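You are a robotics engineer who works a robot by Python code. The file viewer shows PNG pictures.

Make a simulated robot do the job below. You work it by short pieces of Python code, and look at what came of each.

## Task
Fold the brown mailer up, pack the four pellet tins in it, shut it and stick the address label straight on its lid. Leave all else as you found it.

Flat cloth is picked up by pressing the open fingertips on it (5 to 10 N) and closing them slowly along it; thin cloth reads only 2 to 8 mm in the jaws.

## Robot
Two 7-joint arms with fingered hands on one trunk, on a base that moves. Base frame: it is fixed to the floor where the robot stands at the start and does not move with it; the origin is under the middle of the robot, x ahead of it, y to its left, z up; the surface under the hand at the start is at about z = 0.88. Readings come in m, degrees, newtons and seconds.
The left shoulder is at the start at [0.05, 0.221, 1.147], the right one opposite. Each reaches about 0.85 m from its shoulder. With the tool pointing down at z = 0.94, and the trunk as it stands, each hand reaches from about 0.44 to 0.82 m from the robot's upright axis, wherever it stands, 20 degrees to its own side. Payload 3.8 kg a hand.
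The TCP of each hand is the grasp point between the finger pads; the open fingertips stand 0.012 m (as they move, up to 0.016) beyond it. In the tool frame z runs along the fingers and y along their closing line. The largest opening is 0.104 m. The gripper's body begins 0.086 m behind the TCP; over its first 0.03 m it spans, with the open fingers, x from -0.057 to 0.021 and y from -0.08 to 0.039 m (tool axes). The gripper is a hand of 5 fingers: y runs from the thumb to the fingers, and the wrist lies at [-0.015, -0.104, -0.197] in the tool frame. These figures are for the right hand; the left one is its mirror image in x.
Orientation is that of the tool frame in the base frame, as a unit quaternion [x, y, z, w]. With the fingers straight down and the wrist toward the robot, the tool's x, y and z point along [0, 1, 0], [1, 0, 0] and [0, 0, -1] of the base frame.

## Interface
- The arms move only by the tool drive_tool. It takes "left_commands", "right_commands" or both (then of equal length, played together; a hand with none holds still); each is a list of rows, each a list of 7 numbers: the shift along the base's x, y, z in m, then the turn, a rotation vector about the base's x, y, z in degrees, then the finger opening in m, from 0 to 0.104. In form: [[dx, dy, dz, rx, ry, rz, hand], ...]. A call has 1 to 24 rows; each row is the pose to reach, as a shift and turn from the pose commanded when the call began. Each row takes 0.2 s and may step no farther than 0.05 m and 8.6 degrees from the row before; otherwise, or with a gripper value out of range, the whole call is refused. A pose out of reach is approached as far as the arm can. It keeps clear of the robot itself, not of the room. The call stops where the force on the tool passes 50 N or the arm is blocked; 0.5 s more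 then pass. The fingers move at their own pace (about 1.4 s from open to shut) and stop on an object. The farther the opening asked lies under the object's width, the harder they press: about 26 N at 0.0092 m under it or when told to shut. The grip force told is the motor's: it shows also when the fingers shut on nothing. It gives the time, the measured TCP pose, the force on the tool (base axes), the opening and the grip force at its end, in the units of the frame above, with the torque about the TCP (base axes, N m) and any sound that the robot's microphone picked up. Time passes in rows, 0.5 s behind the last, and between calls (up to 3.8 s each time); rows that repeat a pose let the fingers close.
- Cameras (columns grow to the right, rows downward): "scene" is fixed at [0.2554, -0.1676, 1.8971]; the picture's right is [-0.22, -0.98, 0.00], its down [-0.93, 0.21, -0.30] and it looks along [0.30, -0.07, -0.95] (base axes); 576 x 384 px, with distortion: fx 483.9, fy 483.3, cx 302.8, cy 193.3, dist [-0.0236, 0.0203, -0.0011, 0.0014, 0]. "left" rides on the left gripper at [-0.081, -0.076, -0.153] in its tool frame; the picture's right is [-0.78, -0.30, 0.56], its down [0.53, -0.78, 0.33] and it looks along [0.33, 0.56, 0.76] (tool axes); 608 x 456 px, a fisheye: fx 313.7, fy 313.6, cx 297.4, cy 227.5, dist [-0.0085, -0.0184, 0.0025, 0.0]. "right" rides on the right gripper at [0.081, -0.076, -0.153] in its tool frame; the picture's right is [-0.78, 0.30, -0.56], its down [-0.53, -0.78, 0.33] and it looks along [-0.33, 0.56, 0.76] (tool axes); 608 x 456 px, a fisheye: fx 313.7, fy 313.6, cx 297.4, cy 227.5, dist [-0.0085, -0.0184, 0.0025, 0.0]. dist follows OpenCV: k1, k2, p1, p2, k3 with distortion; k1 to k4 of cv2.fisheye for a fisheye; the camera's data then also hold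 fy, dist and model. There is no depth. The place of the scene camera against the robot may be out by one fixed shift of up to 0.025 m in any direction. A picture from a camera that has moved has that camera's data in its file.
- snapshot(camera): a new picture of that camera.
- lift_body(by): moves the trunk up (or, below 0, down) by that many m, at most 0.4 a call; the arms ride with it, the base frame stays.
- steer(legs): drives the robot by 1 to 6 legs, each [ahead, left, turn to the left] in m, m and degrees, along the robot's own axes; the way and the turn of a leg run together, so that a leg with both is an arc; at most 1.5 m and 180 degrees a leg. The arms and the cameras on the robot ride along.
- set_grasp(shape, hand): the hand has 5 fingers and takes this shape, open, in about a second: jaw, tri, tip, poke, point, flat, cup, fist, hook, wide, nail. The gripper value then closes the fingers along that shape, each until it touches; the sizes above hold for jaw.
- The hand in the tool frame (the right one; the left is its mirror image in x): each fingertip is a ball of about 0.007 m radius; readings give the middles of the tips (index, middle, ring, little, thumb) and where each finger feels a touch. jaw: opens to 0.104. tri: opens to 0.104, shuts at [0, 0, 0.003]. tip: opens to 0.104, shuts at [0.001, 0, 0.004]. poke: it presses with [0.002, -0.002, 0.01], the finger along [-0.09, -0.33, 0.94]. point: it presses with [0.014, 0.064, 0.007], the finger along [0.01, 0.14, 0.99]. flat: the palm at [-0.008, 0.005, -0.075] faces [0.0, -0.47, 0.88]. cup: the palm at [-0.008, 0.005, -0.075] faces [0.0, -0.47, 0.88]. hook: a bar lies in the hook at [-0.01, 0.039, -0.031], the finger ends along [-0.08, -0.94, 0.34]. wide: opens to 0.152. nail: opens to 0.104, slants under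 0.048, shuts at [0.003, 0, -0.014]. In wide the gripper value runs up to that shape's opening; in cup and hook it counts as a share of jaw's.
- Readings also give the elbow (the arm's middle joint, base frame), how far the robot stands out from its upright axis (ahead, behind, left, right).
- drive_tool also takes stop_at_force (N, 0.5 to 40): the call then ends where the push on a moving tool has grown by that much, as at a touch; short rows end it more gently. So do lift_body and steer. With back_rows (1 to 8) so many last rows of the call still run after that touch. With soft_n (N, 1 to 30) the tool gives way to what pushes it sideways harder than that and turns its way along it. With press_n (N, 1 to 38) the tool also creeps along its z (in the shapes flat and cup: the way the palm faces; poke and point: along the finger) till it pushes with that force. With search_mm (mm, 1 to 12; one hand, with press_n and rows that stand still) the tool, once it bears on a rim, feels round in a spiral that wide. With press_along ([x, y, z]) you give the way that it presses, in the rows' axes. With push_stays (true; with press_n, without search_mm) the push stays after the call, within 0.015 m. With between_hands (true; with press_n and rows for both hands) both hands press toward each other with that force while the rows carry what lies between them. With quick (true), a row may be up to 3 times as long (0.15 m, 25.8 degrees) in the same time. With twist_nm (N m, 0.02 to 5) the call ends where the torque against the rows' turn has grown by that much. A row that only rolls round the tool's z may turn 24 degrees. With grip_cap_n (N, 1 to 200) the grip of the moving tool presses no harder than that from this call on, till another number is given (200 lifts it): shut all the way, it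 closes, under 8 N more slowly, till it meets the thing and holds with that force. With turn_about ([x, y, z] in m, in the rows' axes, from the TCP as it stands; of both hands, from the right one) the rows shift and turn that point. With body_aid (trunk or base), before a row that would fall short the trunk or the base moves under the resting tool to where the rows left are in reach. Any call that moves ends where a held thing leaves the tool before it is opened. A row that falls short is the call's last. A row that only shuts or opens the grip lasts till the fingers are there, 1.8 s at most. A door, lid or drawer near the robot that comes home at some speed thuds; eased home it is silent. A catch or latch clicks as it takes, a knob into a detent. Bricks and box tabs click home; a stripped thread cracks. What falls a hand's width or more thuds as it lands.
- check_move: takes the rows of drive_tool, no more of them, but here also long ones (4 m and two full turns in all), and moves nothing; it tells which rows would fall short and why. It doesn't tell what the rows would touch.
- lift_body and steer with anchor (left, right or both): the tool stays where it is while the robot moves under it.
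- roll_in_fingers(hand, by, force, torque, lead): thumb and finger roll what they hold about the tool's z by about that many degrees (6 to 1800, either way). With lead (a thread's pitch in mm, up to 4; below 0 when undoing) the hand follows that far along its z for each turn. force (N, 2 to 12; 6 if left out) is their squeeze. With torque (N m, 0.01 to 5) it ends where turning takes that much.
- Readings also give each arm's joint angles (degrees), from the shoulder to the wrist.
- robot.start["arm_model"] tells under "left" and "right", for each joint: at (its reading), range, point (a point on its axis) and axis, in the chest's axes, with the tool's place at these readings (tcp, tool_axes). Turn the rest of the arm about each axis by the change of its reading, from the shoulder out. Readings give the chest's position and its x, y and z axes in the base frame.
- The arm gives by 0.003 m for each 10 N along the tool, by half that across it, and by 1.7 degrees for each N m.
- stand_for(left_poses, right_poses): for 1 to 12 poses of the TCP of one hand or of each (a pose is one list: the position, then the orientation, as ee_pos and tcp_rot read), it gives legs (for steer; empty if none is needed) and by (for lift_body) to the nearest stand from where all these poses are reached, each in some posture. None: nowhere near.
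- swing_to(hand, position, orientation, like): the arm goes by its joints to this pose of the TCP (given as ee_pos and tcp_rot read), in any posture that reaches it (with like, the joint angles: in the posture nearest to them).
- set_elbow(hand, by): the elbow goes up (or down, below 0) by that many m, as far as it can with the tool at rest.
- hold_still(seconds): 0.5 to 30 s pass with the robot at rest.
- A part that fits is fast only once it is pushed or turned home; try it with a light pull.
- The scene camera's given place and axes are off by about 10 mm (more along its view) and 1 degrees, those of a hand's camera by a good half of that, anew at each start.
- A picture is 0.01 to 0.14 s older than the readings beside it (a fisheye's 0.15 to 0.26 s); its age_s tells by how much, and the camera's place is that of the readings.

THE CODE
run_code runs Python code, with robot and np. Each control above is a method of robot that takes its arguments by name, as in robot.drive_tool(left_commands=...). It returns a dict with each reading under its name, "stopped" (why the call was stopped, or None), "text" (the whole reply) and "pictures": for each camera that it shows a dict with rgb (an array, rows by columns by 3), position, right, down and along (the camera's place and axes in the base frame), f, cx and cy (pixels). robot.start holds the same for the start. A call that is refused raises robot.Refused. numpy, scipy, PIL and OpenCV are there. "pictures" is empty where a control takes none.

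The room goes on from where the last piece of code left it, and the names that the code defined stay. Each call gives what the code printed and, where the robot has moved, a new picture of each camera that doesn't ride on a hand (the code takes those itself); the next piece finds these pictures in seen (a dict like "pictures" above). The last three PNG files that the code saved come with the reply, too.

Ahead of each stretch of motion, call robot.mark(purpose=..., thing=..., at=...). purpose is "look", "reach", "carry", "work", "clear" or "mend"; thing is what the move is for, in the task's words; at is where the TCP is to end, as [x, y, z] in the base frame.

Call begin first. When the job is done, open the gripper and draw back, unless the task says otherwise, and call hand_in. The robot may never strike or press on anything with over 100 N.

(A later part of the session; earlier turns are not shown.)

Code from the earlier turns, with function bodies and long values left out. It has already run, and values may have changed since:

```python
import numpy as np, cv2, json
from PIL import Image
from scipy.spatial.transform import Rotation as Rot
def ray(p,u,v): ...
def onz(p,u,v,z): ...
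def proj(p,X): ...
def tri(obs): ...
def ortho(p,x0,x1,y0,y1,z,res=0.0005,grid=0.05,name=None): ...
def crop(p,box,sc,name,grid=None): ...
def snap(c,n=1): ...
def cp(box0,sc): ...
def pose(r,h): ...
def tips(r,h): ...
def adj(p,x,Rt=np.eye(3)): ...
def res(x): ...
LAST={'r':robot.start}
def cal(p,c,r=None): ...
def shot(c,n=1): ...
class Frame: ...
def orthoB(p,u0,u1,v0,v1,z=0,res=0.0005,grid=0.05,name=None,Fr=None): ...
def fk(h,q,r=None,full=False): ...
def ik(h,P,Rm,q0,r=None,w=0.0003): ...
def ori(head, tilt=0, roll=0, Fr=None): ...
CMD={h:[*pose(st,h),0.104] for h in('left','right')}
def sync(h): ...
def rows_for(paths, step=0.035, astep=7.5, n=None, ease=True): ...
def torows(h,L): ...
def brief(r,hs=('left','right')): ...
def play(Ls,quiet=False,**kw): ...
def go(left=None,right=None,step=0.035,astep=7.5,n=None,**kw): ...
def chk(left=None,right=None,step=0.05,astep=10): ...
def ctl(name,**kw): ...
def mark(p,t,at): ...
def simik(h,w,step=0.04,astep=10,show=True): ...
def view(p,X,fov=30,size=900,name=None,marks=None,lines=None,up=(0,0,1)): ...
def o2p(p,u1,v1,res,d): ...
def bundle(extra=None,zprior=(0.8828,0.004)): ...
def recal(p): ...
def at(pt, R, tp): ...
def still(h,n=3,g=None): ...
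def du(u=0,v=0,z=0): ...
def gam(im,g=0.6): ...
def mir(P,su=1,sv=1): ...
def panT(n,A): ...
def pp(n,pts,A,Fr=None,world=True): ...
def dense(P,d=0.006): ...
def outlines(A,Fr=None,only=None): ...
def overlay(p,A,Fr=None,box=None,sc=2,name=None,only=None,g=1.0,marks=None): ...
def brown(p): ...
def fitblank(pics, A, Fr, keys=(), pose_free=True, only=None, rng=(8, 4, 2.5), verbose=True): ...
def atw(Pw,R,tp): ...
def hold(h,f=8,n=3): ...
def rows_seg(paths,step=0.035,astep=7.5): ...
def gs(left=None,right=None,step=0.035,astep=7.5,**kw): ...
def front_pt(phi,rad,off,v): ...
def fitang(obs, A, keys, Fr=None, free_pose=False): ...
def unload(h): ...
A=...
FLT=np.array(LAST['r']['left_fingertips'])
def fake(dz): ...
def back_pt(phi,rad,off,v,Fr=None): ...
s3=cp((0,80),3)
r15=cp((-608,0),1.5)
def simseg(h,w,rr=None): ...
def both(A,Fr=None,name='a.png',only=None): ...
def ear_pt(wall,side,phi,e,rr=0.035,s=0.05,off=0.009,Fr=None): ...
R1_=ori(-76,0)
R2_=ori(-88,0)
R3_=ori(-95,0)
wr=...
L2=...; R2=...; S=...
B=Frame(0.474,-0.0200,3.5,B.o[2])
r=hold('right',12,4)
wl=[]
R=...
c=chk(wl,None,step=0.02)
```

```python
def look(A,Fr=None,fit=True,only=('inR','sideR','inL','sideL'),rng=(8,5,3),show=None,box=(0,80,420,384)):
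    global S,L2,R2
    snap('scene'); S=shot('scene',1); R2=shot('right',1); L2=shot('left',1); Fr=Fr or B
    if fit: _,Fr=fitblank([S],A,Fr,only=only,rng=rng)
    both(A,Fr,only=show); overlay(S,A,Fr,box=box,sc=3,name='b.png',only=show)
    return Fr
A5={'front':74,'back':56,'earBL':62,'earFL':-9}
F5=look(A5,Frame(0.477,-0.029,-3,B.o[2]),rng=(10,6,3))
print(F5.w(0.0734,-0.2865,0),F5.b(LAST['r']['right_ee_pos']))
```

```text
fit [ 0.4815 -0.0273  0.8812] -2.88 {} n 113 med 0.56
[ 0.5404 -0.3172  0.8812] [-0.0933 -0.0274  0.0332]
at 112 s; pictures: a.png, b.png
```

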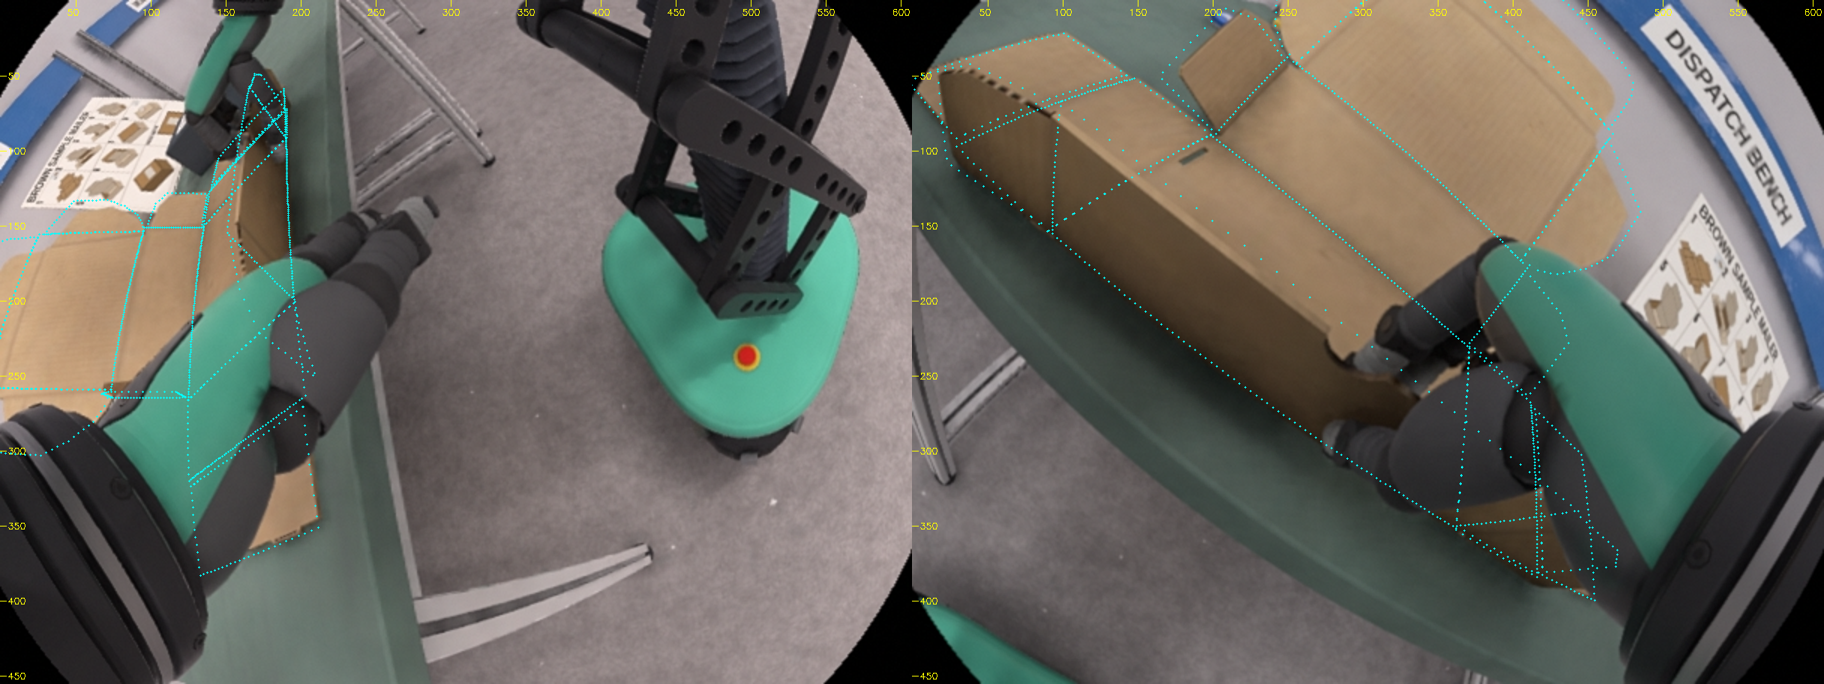

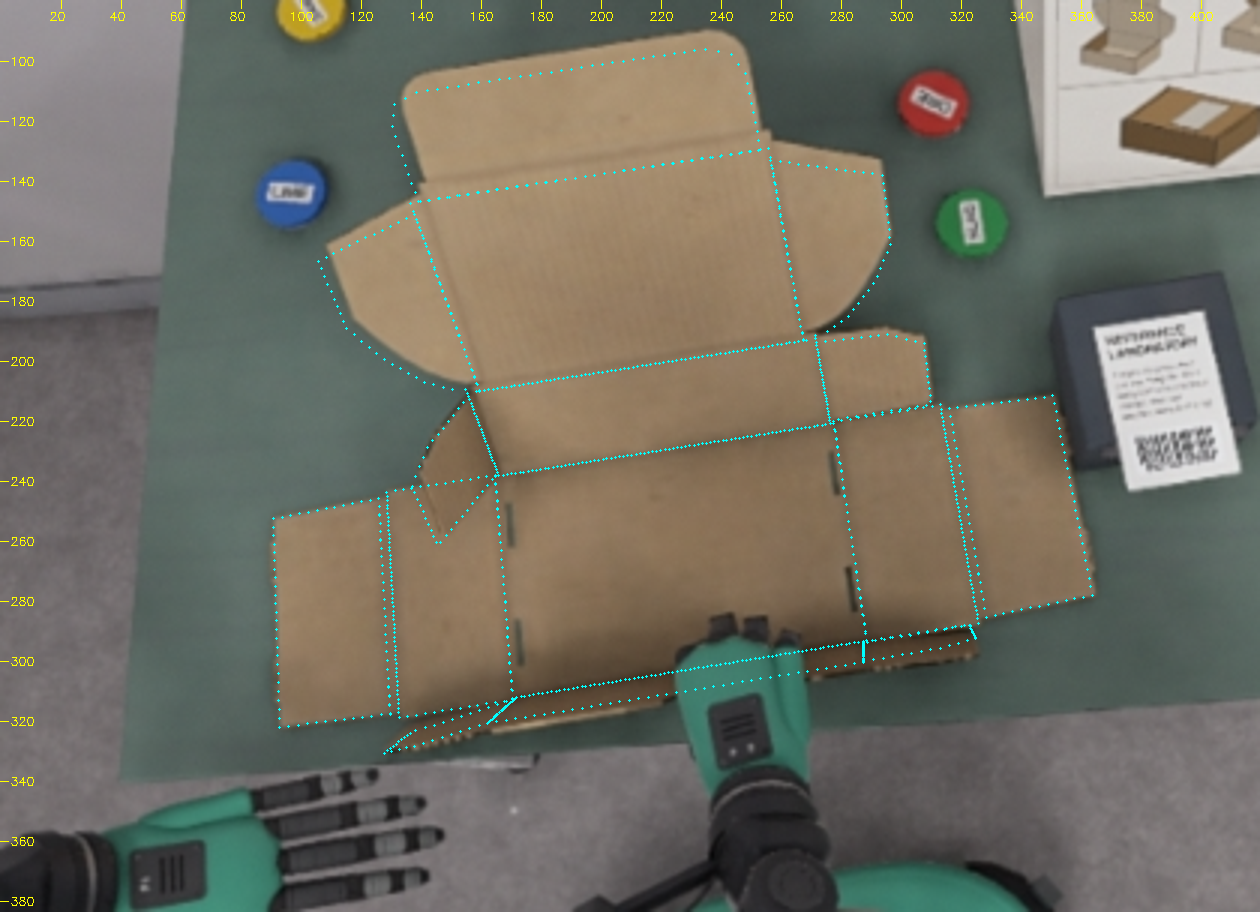

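```python
B=F5; sync('left')
wl=[]
for e,s_,hd in((-22,0.056,-91),(5,0.054,-92),(30,0.052,-94),(55,0.05,-96),(78,0.05,-98),(98,0.05,-99),(116,0.05,-100),(133,0.05,-100)):
    R=ori(hd,0); wl.append((atw(ear_pt('front','L',69,e,0.036,s_),R,FLT[1]),R,None))
mark('work','brown mailer',wl[-1][0])
r=gs(wl+[wl[-1]],None,step=0.016)
L3=shot('left',1); R3=shot('right',1)
Rl=ori(-85,16); R1_=ori(-95,4)
wl=[(atw(B.w(-0.04,0.19,0.05),R1_,FLT[1]),R1_,None),(atw(B.w(-0.025,0.305,0.022),Rl,FLT[1]),Rl,None)]
simseg('left',wl); c=chk(wl,None,step=0.02)
if 'every row is in reach' in c['text']:
    mark('clear','brown mailer',wl[-1][0])
    r=gs(wl,None,step=0.025)
A5={'front':68,'back':55,'earBL':65,'earFL':65}
F5=look(A5)
Image.fromarray(np.hstack([overlay(L3,{'front':68,'earFL':133},only=['earFL']),overlay(R3,{'front':68,'earFL':133},only=['earFL'])])).resize((1824,684)).save('c.png')
```

```text
t 116.0 stopped: None
  left box [-0.0449  0.2002  0.0281] err [-0.0012  0.389  -0.5496] ang 0.0 F [0.9334 1.3486 0.8   ] w 0.0962 gf 0.1 q [53.7, 49.1, -62.0, 86.7, 102.1, -75.1, -76.8]
  right box [-0.0933 -0.027   0.0329] err [ 0.   0.4 -0.3] ang 0.2 F [-3.6797 -2.488  11.2   ] w 0.0001 gf 26.1 q [15.1, 34.5, -56.5, 129.3, -16.3, -78.7, 62.2]
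  | left_touch: [[-0.0162, 0.1032, -0.0229], -, -, -, -]
  | right_still pressing with: 12
  | right_touch: [[0.0071, 0.0017, 0.0038], [-0.0098, 0.0001, 0.0028], [-0.0272, -0.0024, -0.0001], -, [0.0, -0.002, 0.002]]
  | left joints allow a turn about the tool's z of: [120.0, -210.0]
[-0.042  0.295  0.022] [ 50.  56. -57.  78. 111. -78. -89.] 0.0000 0.0 elb [0.168 0.449 1.151] ws 0.521
[-0.045  0.4   -0.027] [  46.   51.  -51.   45.  122.  -87. -111.] 0.0000 0.0 elb [0.172 0.435 1.13 ] ws 0.596
every row is in reach
left fingertips at the last pose, as now bent (base frame): [[0.449, 0.289, 0.903], [0.472, 0.277, 0.902], [0.494, 0.288, 0.904], [0.514, 0.315, 0.906], [0.419, 0.331, 0.915]]
t 118.2 stopped: None
  left box [-0.044   0.4006 -0.0269] err [ 0.7455  0.6599 -0.2052] ang 0.1 F [-0.4843 -0.3247  0.4   ] w 0.0962 gf 0.1 q [46.3, 51.0, -51.2, 44.2, 122.2, -87.2, -111.4]
  right box [-0.0929 -0.0279  0.0331] err [ 0.4 -0.5 -0.1] ang 0.4 F [-1.7921 -2.1928 10.    ] w 0.0001 gf 25.9 q [15.1, 34.5, -56.6, 129.3, -16.2, -78.7, 62.2]
  | right_still pressing with: 12
  | right_touch: [[0.0068, 0.0018, 0.0038], [-0.0106, 0.0002, 0.0028], [-0.0269, -0.0022, 0.0005], -, [-0.0005, -0.0022, 0.0021]]
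  | left joints allow a turn about the tool's z of: [30.0, -70.0]
fit [ 0.4816 -0.0272  0.8812] -3.03 {} n 124 med 0.61
at 118 s; pictures: scene, a.png, b.png, c.png
```

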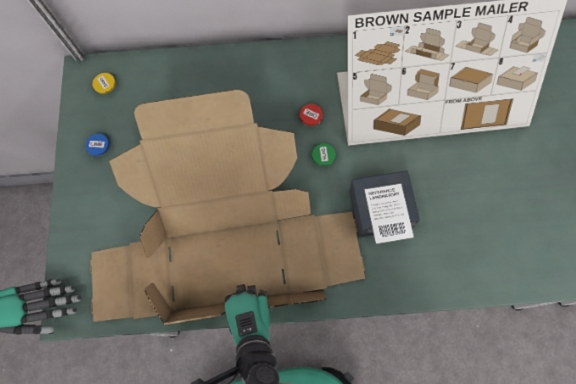

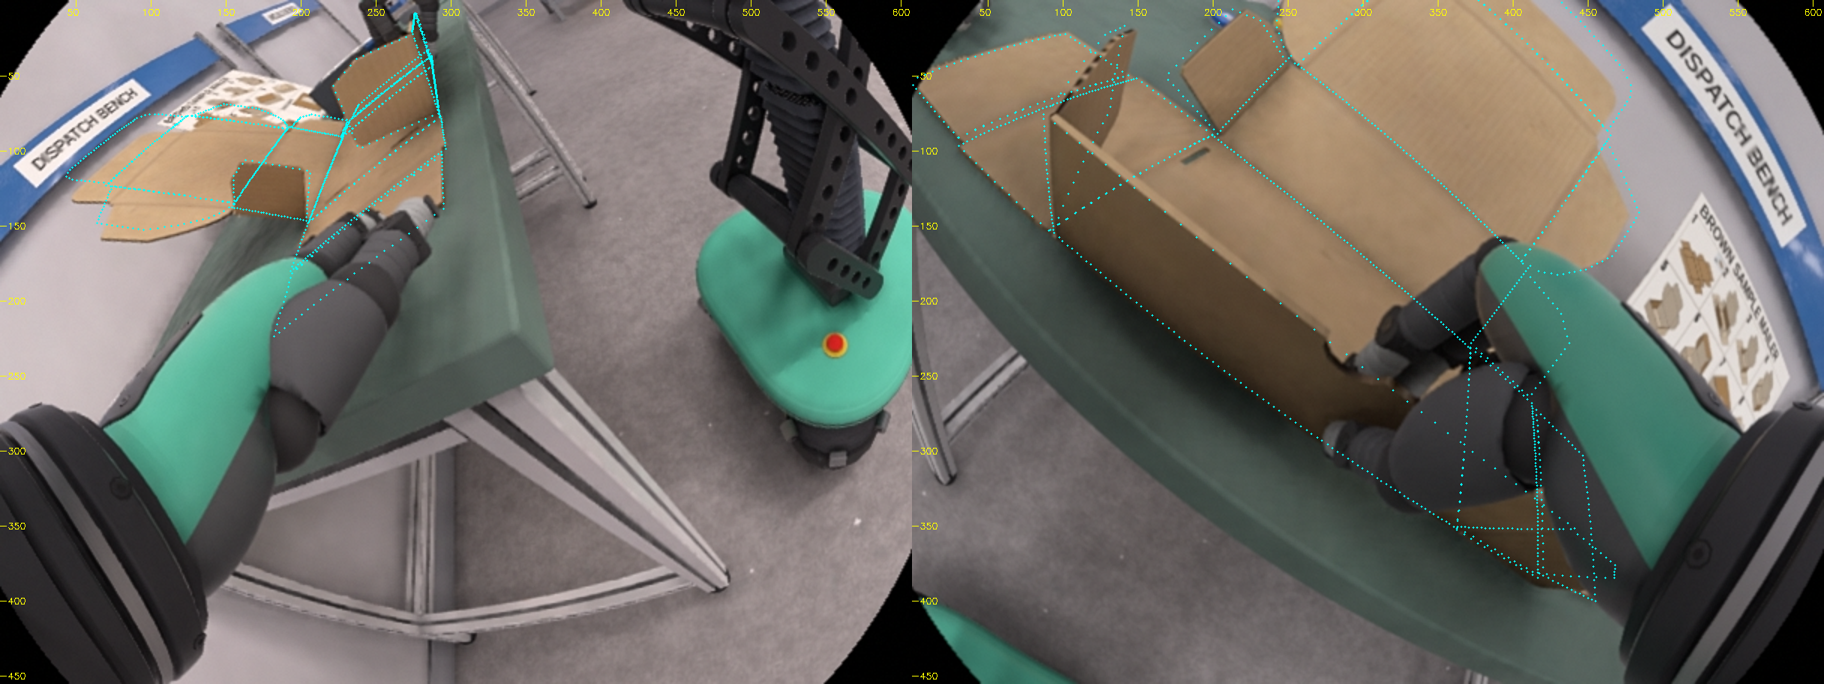

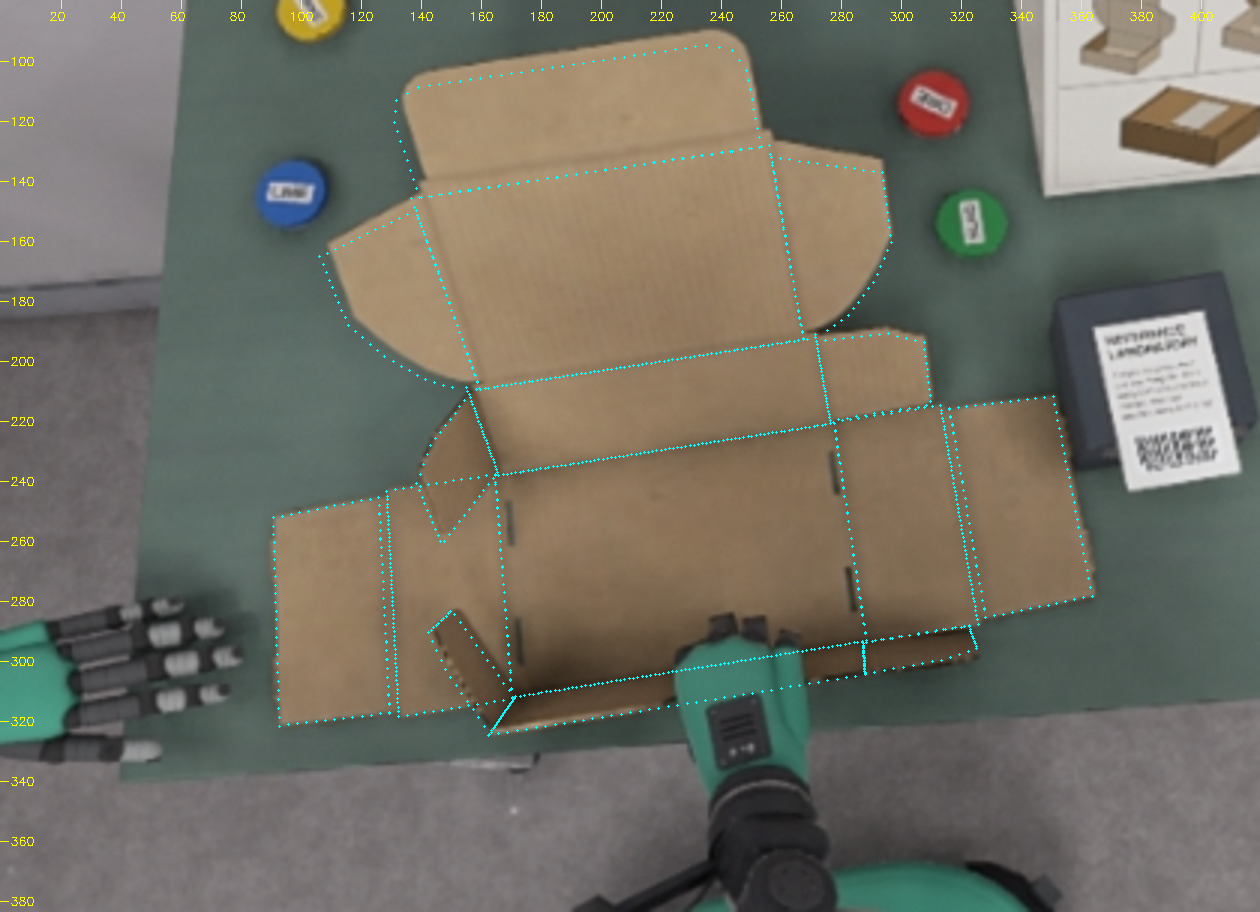

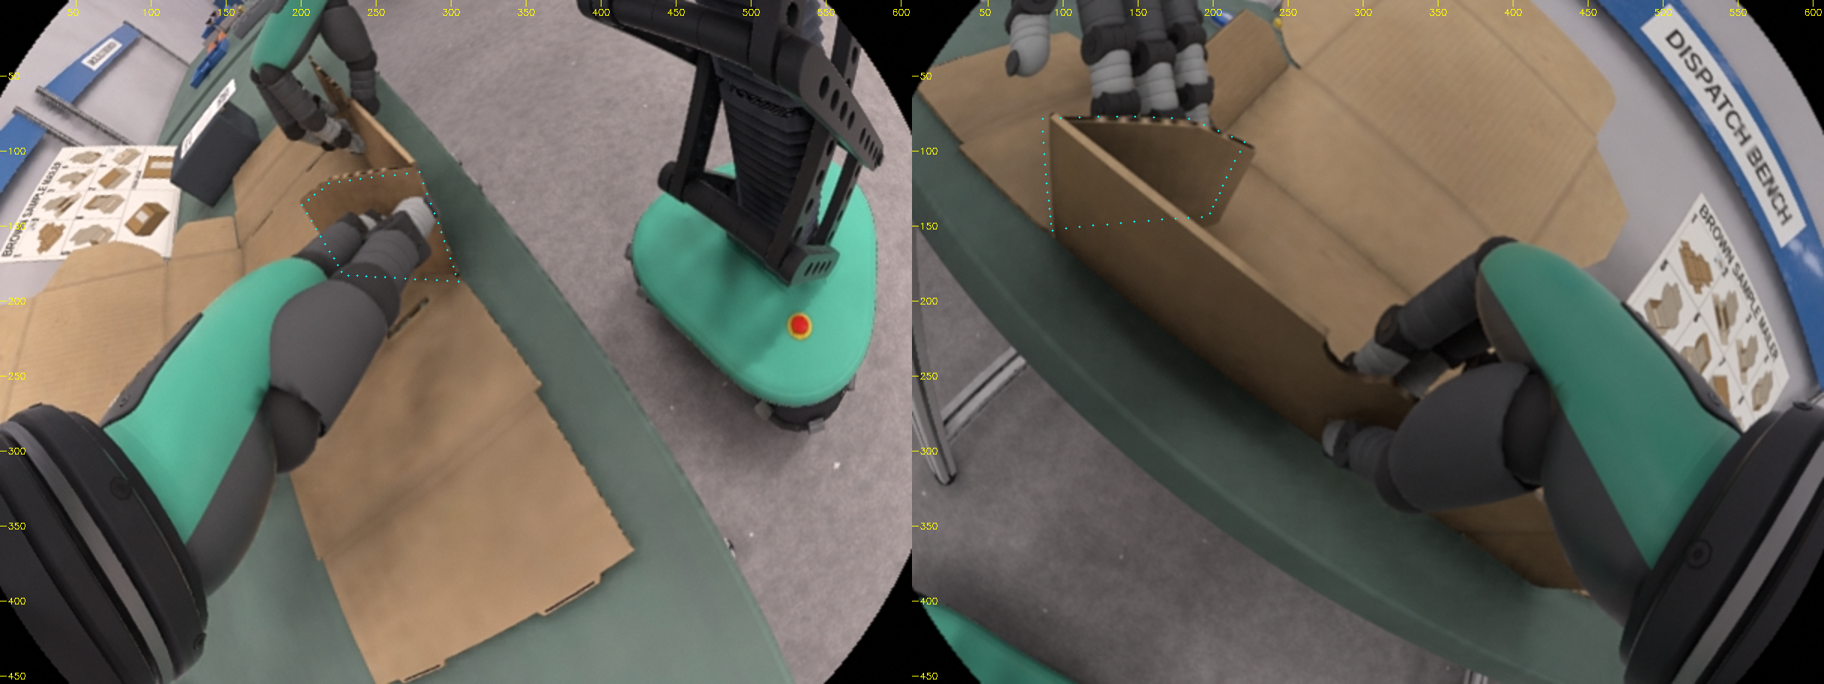

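```python
import inspect
B=F5
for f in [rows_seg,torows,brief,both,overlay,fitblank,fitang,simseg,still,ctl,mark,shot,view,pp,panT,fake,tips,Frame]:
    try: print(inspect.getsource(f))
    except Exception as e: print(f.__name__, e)
print(A); print(A5)
A=dict(A5)
Fq=look(A,B)
print(Fq.o,Fq.__dict__)
Image.fromarray(S['rgb']).resize((1152,768),Image.LANCZOS).save('c.png')
```

```text
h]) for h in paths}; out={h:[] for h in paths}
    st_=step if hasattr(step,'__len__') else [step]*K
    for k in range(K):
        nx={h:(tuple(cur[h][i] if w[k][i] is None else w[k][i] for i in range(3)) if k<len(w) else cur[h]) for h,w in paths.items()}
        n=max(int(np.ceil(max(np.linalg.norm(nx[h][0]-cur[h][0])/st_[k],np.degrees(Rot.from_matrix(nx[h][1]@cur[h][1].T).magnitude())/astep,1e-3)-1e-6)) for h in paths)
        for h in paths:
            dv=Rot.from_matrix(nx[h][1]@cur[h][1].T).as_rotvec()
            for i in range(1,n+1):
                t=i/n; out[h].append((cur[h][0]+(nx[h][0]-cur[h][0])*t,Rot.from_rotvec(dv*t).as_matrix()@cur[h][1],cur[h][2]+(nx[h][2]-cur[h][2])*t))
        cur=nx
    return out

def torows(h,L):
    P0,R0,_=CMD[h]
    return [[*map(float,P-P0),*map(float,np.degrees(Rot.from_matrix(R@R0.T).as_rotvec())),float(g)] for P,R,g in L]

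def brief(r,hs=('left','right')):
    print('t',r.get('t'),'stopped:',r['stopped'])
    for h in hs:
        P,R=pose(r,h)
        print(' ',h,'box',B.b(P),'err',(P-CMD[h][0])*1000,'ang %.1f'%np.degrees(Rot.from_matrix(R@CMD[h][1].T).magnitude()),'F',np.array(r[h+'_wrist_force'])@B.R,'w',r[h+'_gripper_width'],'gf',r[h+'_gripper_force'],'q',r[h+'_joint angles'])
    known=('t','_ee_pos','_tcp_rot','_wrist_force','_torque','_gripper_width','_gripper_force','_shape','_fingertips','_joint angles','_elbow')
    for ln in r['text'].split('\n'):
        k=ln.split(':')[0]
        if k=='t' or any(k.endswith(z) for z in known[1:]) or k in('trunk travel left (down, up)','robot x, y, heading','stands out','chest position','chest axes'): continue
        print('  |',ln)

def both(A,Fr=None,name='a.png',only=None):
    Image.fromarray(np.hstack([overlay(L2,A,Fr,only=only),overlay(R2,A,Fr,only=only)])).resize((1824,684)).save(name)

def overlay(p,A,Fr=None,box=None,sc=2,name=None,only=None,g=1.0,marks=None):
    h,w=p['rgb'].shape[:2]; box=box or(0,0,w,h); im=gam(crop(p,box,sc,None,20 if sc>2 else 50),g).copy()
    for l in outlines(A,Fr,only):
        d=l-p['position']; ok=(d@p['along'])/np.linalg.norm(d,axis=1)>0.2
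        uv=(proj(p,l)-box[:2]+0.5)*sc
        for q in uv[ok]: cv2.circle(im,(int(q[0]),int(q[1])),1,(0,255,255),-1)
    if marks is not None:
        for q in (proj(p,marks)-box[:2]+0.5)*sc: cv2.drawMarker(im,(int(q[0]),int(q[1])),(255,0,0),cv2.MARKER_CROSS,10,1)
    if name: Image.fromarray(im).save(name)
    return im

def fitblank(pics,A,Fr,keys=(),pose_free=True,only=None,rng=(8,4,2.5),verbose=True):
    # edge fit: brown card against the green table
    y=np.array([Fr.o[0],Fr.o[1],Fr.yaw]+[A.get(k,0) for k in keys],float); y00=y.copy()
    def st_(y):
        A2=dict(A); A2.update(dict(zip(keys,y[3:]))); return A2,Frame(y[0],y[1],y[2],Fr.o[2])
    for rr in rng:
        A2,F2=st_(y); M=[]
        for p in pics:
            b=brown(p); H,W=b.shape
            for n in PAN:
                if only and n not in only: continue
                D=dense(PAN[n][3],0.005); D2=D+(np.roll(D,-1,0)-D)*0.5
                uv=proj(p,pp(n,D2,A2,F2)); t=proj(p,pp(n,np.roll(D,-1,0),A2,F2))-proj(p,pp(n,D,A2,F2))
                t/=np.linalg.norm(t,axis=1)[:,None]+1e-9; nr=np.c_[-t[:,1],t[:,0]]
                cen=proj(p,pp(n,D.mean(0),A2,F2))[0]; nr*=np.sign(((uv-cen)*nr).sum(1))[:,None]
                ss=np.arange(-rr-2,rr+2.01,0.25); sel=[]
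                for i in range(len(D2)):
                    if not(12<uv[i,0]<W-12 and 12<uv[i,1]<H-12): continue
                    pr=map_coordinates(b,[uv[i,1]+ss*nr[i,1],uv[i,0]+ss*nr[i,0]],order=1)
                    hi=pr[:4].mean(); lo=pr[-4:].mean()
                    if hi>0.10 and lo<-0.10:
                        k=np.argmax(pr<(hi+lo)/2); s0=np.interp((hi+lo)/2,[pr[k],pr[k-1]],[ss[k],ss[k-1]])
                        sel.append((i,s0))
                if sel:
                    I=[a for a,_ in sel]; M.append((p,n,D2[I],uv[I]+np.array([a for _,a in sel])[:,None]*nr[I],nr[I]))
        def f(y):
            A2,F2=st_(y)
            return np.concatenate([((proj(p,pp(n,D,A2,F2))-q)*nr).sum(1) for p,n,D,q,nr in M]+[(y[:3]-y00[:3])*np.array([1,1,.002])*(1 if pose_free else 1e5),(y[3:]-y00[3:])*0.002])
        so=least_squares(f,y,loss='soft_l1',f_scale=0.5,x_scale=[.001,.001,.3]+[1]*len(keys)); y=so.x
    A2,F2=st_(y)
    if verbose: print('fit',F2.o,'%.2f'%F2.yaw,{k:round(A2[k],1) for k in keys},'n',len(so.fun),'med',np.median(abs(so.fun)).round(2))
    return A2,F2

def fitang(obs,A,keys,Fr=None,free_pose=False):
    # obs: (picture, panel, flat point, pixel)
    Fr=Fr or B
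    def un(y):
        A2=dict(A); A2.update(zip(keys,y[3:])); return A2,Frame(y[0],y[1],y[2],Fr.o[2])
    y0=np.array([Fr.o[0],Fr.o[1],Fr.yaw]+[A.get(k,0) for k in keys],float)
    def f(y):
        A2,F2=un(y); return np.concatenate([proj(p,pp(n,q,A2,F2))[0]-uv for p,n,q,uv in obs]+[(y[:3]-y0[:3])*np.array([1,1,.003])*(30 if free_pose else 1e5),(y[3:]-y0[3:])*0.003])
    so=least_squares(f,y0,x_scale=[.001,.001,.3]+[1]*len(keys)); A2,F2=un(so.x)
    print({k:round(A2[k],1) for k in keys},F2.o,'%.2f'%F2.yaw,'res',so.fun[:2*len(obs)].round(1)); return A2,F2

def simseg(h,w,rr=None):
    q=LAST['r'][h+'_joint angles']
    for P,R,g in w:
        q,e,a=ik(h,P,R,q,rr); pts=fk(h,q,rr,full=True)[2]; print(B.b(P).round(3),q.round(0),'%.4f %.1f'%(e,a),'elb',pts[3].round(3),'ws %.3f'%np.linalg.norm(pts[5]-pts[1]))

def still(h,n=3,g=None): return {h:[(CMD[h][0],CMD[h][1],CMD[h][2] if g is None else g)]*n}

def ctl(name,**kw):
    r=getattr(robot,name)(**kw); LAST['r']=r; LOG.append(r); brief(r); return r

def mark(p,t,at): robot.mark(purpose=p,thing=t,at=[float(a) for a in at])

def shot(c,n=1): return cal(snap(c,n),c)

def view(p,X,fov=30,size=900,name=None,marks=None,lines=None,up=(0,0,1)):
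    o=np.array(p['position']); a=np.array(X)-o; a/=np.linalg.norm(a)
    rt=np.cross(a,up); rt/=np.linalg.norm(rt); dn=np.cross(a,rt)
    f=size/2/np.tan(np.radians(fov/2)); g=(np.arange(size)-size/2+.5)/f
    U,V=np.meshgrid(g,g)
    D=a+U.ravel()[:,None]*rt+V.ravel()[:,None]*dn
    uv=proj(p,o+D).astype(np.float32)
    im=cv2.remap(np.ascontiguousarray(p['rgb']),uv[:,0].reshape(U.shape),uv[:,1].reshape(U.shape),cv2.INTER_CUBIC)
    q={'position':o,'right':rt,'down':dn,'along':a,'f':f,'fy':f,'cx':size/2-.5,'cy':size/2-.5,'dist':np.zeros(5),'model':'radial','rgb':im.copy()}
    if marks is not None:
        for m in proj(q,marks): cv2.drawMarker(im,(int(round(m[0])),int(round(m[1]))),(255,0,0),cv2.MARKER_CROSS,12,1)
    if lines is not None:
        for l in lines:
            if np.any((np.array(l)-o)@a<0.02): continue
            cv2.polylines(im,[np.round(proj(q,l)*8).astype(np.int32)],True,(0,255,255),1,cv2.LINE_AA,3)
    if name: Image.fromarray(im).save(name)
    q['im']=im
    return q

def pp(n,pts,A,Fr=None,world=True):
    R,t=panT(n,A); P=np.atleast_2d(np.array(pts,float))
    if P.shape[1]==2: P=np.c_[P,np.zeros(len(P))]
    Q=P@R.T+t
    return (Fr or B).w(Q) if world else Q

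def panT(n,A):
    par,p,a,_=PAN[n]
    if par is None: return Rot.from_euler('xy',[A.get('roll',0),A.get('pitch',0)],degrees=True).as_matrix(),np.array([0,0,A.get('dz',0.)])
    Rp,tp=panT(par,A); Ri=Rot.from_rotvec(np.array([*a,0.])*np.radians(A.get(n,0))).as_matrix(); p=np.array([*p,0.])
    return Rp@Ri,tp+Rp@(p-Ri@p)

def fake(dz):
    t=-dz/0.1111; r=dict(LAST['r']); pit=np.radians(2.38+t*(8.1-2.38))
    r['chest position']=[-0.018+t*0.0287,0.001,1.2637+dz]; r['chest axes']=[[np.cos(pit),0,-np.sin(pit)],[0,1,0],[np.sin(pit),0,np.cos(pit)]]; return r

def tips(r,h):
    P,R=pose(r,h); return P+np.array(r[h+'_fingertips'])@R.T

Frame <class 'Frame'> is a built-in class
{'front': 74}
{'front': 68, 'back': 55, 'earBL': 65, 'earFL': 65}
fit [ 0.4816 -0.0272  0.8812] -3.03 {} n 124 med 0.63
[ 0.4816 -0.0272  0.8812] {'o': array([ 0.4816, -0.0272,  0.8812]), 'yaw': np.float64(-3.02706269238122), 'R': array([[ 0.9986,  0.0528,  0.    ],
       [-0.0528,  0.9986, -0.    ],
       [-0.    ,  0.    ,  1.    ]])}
at 118 s; pictures: a.png, b.png, c.png
```

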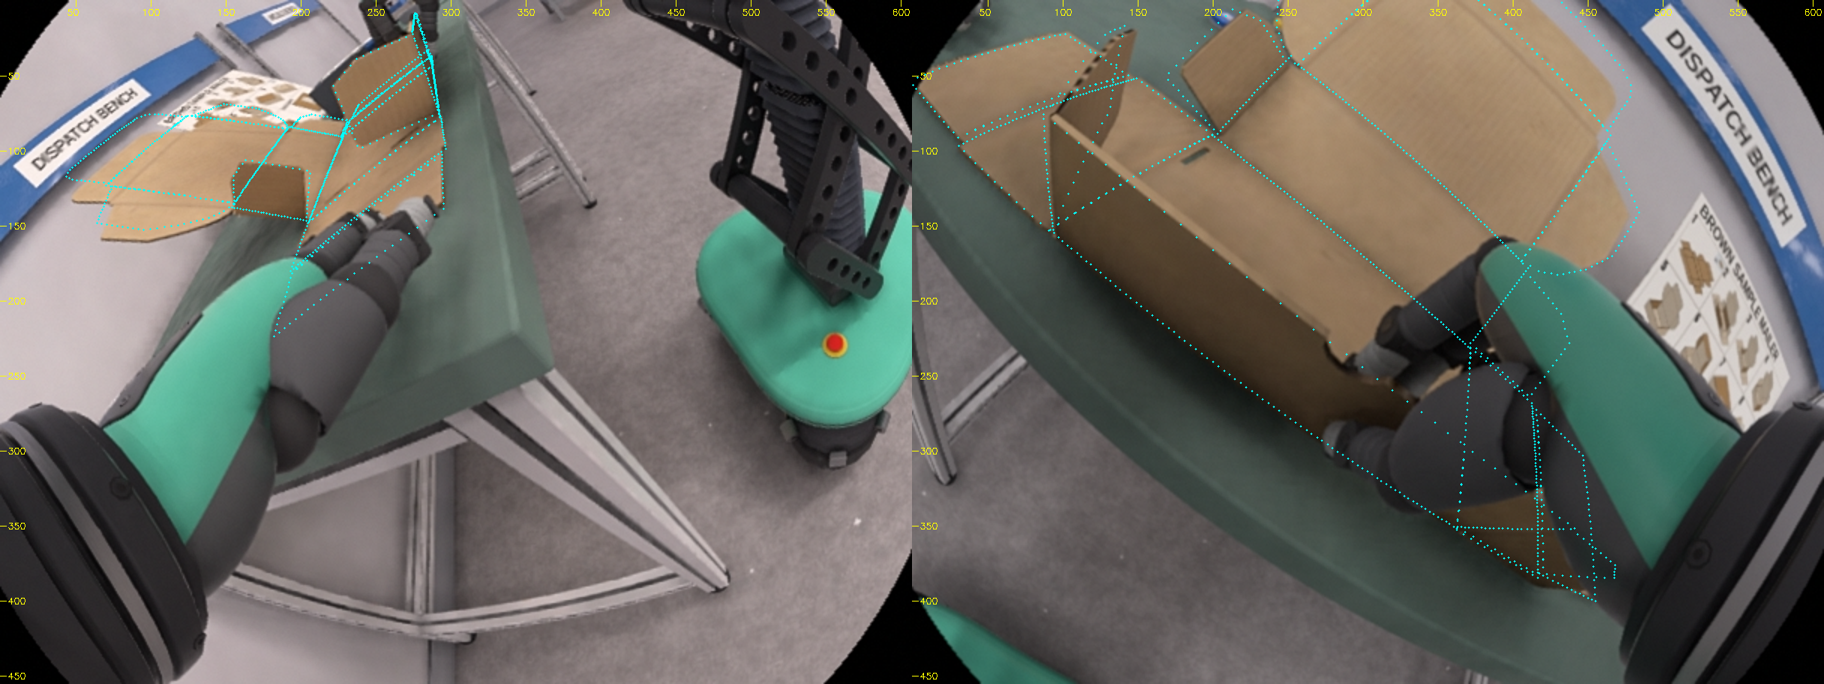

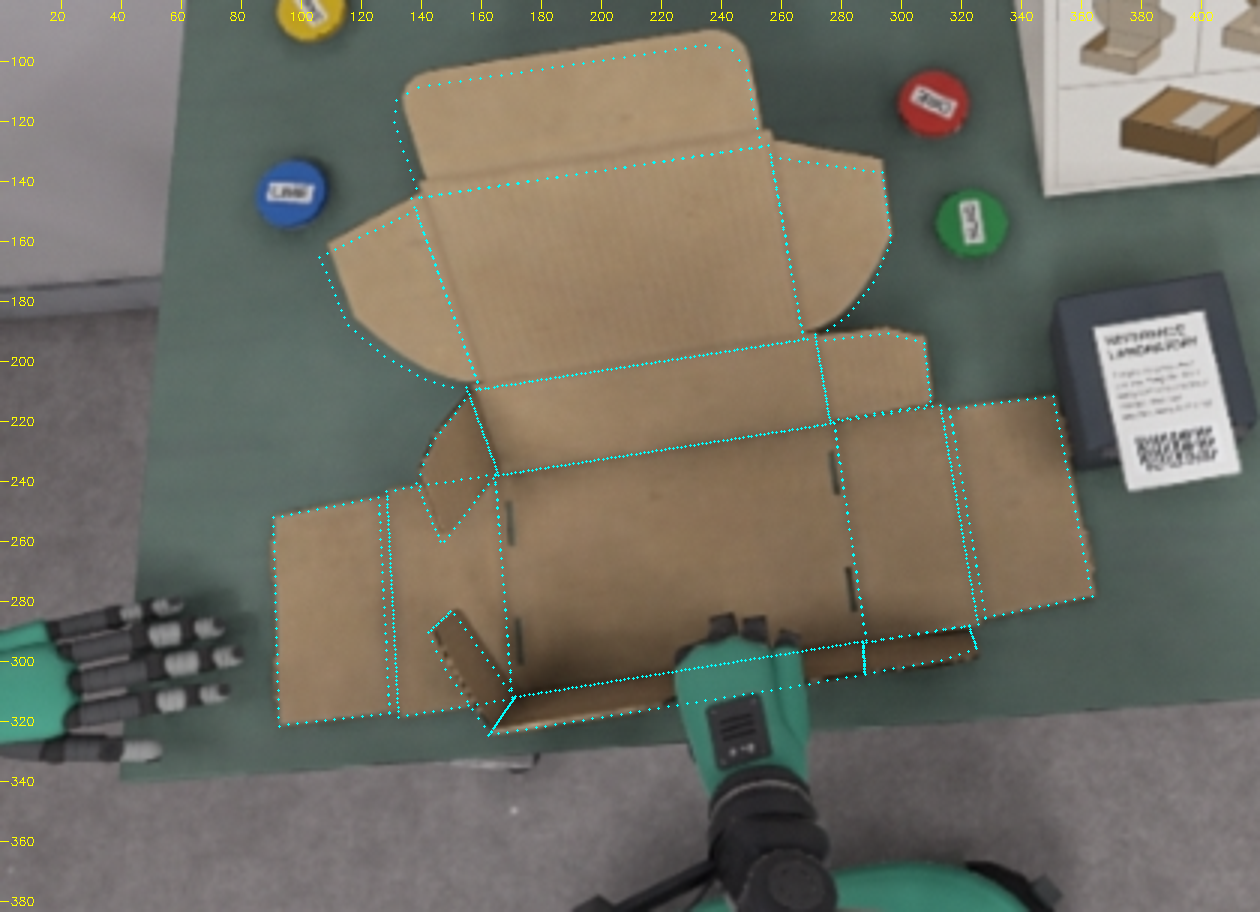

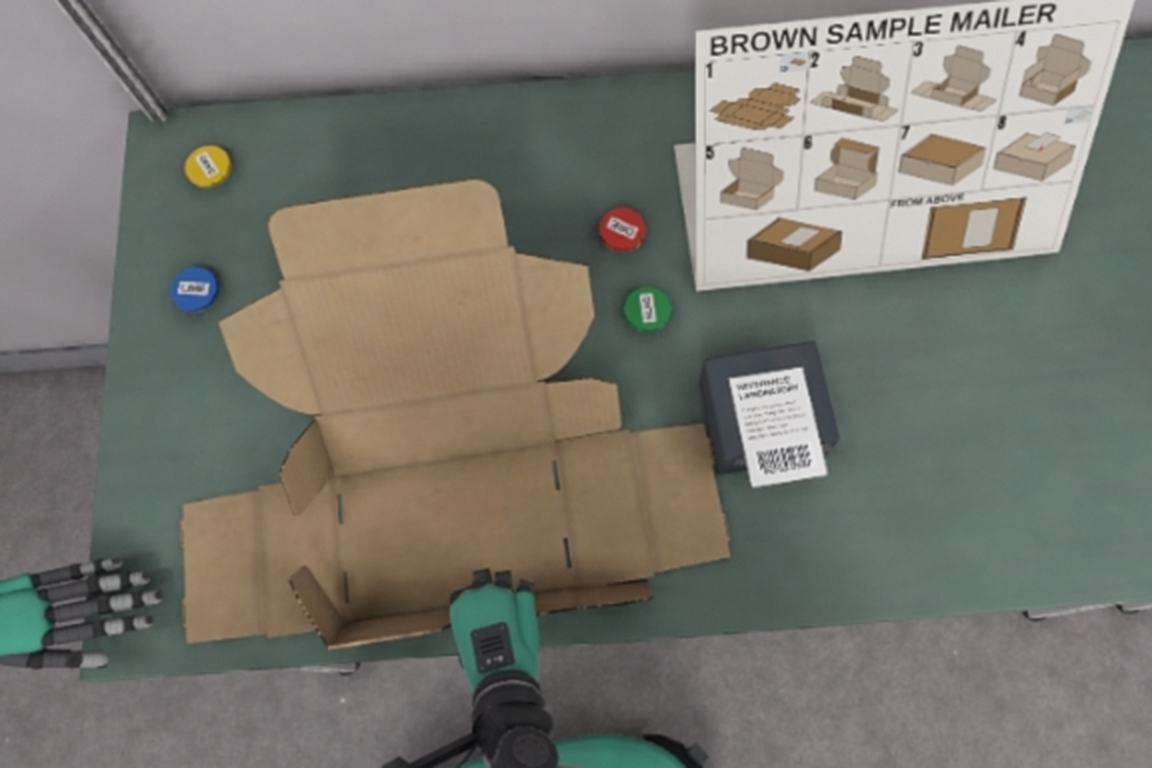

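```python
A={'front':68,'back':55,'lid':-7,'earBL':65,'earFL':65,'dustL':10}
PR0,RR0=pose(LAST['r'],'right'); print(B.b(PR0), LAST['r']['right_wrist_force'], LAST['r']['right_gripper_width'])
def pitched(th,P,R,sh=(0,0,0)):
    Q=Rot.from_rotvec(B.R[:,1]*np.radians(th)).as_matrix(); c=B.w(0.079,0,0)
    return c+Q@(P-c)+B.R@np.array(sh), Q@R
Rl=ori(-88,16)
wl=[(atw(B.w(-0.04,0.312,0.013),Rl,FLT[1]),Rl,None)]
wr=[(*pitched(6,PR0,RR0),0.0),(*pitched(12,PR0,RR0,(0,0.003,0)),0.0),(*pitched(19,PR0,RR0,(0,0.008,0)),0.0)]
simseg('right',wr); simseg('left',wl)
unload('right')
mark('work','brown mailer',wr[-1][0])
r=gs(left=wl,right=wr,step=0.015)
A['pitch']=19
snap('scene'); S=shot('scene');L2=shot('left');R2=shot('right')
A['dz']=0.079*np.sin(np.radians(19))
both(A,B); overlay(S,A,B,box=(0,80,420,384),sc=3,name='b.png');
```

```text
[-0.093  -0.0282  0.0331] [-1.9, -2.1, 10.0] 0.0001
[-0.089 -0.028  0.051] [ 19.  33. -52. 130.  -5. -85.  57.] 0.0000 0.0 elb [ 0.111 -0.359  1.02 ] ws 0.317
[-0.082 -0.025  0.068] [ 23.  29. -49. 128.   5. -91.  54.] 0.0000 0.0 elb [ 0.133 -0.344  1.021] ws 0.324
[-0.073 -0.02   0.087] [ 28.  24. -45. 124.  14. -98.  50.] 0.0000 0.0 elb [ 0.16  -0.323  1.025] ws 0.344
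[-0.055  0.408 -0.036] [  48.   49.  -52.   39.  121.  -91. -116.] 0.0000 0.0 elb [0.181 0.427 1.129] ws 0.604
t 119.8 stopped: None
  left box [-0.0531  0.4096 -0.0356] err [1.7306 1.6732 0.0948] ang 0.4 F [-0.652   0.9669  0.1   ] w 0.0962 gf 0.1 q [47.5, 49.1, -52.0, 39.4, 120.6, -90.7, -116.2]
  right box [-0.0714 -0.0191  0.0837] err [ 1.4729  1.0741 -3.5815] ang 0.9 F [ 0.3994  0.0211 -0.2   ] w 0.0001 gf 26.4 q [28.0, 23.6, -44.6, 123.7, 13.6, -98.8, 49.5]
  | right_touch: [[0.0073, 0.0019, 0.0038], [-0.0098, -0.0001, 0.003], [-0.0264, -0.0016, 0.0001], -, [-0.0002, -0.002, 0.0027]]
  | left joints allow a turn about the tool's z of: [20.0, -70.0]
  | right joints allow a turn about the tool's z of: [20.0, -230.0]
at 120 s; pictures: scene, a.png, b.png
```

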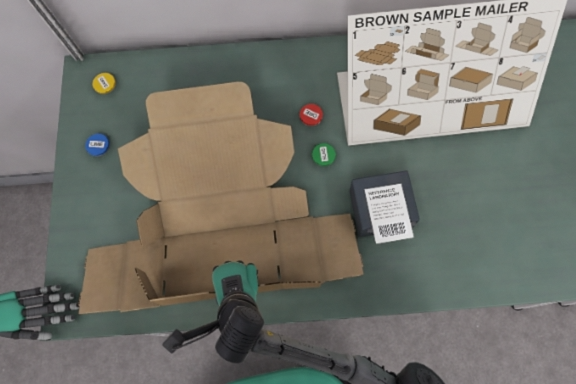

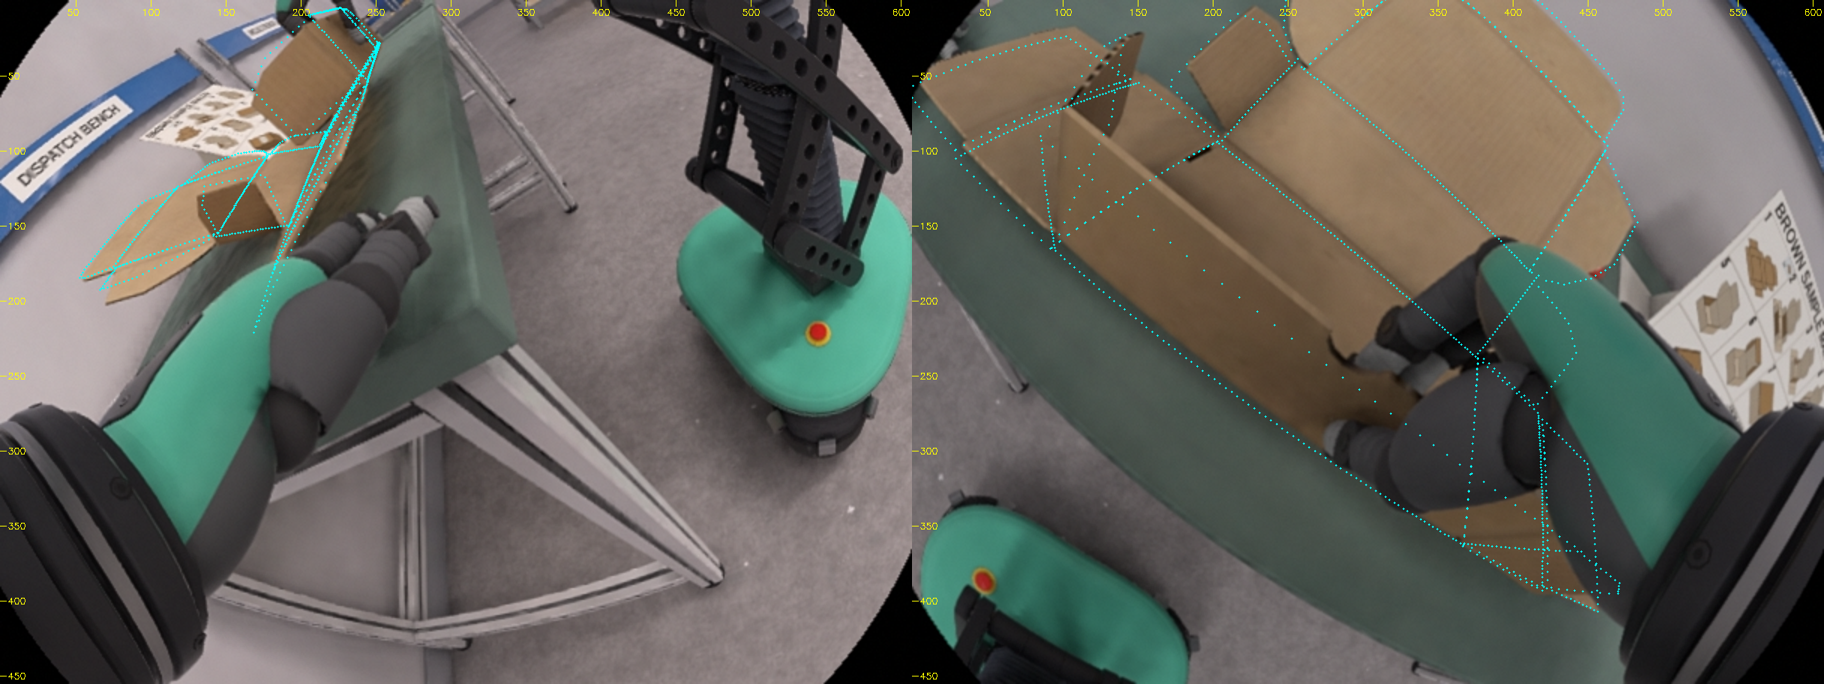

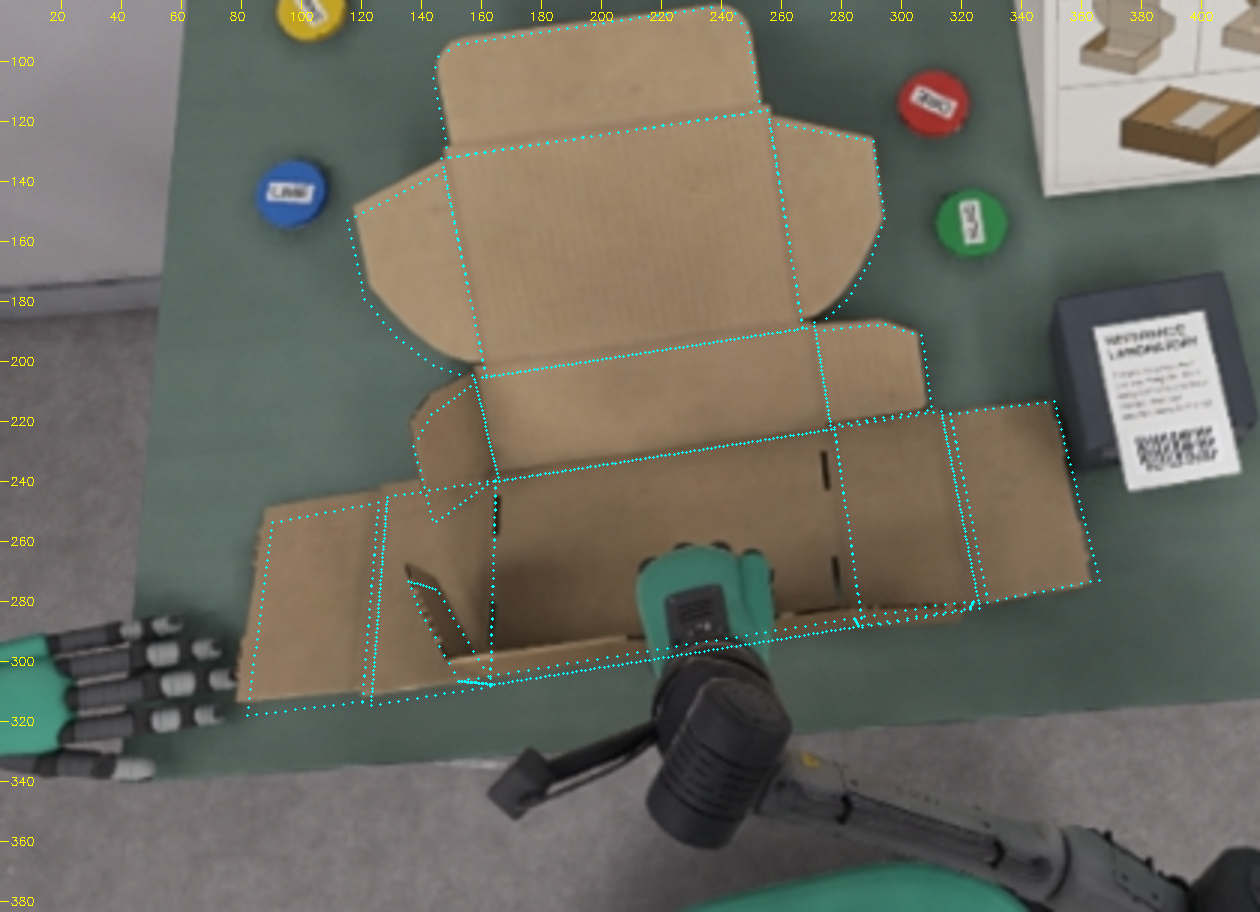

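```python
obs=[(S,'inL',(-0.0734,0.284),s3(236,700)),(S,'inL',(0.0734,0.284),s3(266,507)),(S,'inR',(-0.0734,-0.284),s3(1088,587)),(S,'inR',(0.0734,-0.284),s3(1048,401)),
(R2,'front',(-0.157,0.121),r15(1062,103)),(R2,'front',(-0.079,0.121),r15(1057,238)),(R2,'inL',(0.0734,0.284),r15(1072,28)),(R2,'inL',(-0.0734,0.284),r15(921,58))]
Aq,Fq=fitang(obs,A,['pitch','dz','roll','front'],B,True)
print(B.b(pp('inL',[(-0.0734,0.284),(-0.02,0.284),(0.0734,0.284)],Aq,Fq)), B.b(pp('inR',[(-0.0734,-0.284),(0.0734,-0.284)],Aq,Fq)))
print(B.b(tips(LAST['r'],'left')))
V=view(L2,B.w(-0.03,0.25,0.03),fov=50,size=900); overlay(V,Aq,Fq,sc=1,name='a.png',only=['inL','sideL']);
```

```text
{'pitch': np.float64(21.0), 'dz': np.float64(0.0), 'roll': np.float64(2.0), 'front': np.float64(68.6)} [ 0.4847 -0.024   0.8812] -3.71 res [-0.6 -0.3  0.1  0.9  1.4  0.2  0.7  4.   0.9  1.3  1.5 -5.6  1.3 -1.4
 -3.8  4.4]
[[-0.0587  0.288   0.0593]
 [-0.0088  0.2874  0.0401]
 [ 0.0784  0.2863  0.0067]] [[-0.0725 -0.2796  0.0409]
 [ 0.0646 -0.2812 -0.0117]]
[[-0.0635  0.3237  0.0149]
 [-0.0391  0.3136  0.0124]
 [-0.0173  0.3226  0.0136]
 [ 0.0037  0.3499  0.0159]
 [-0.0918  0.3667  0.025 ]]
at 120 s; pictures: a.png
```

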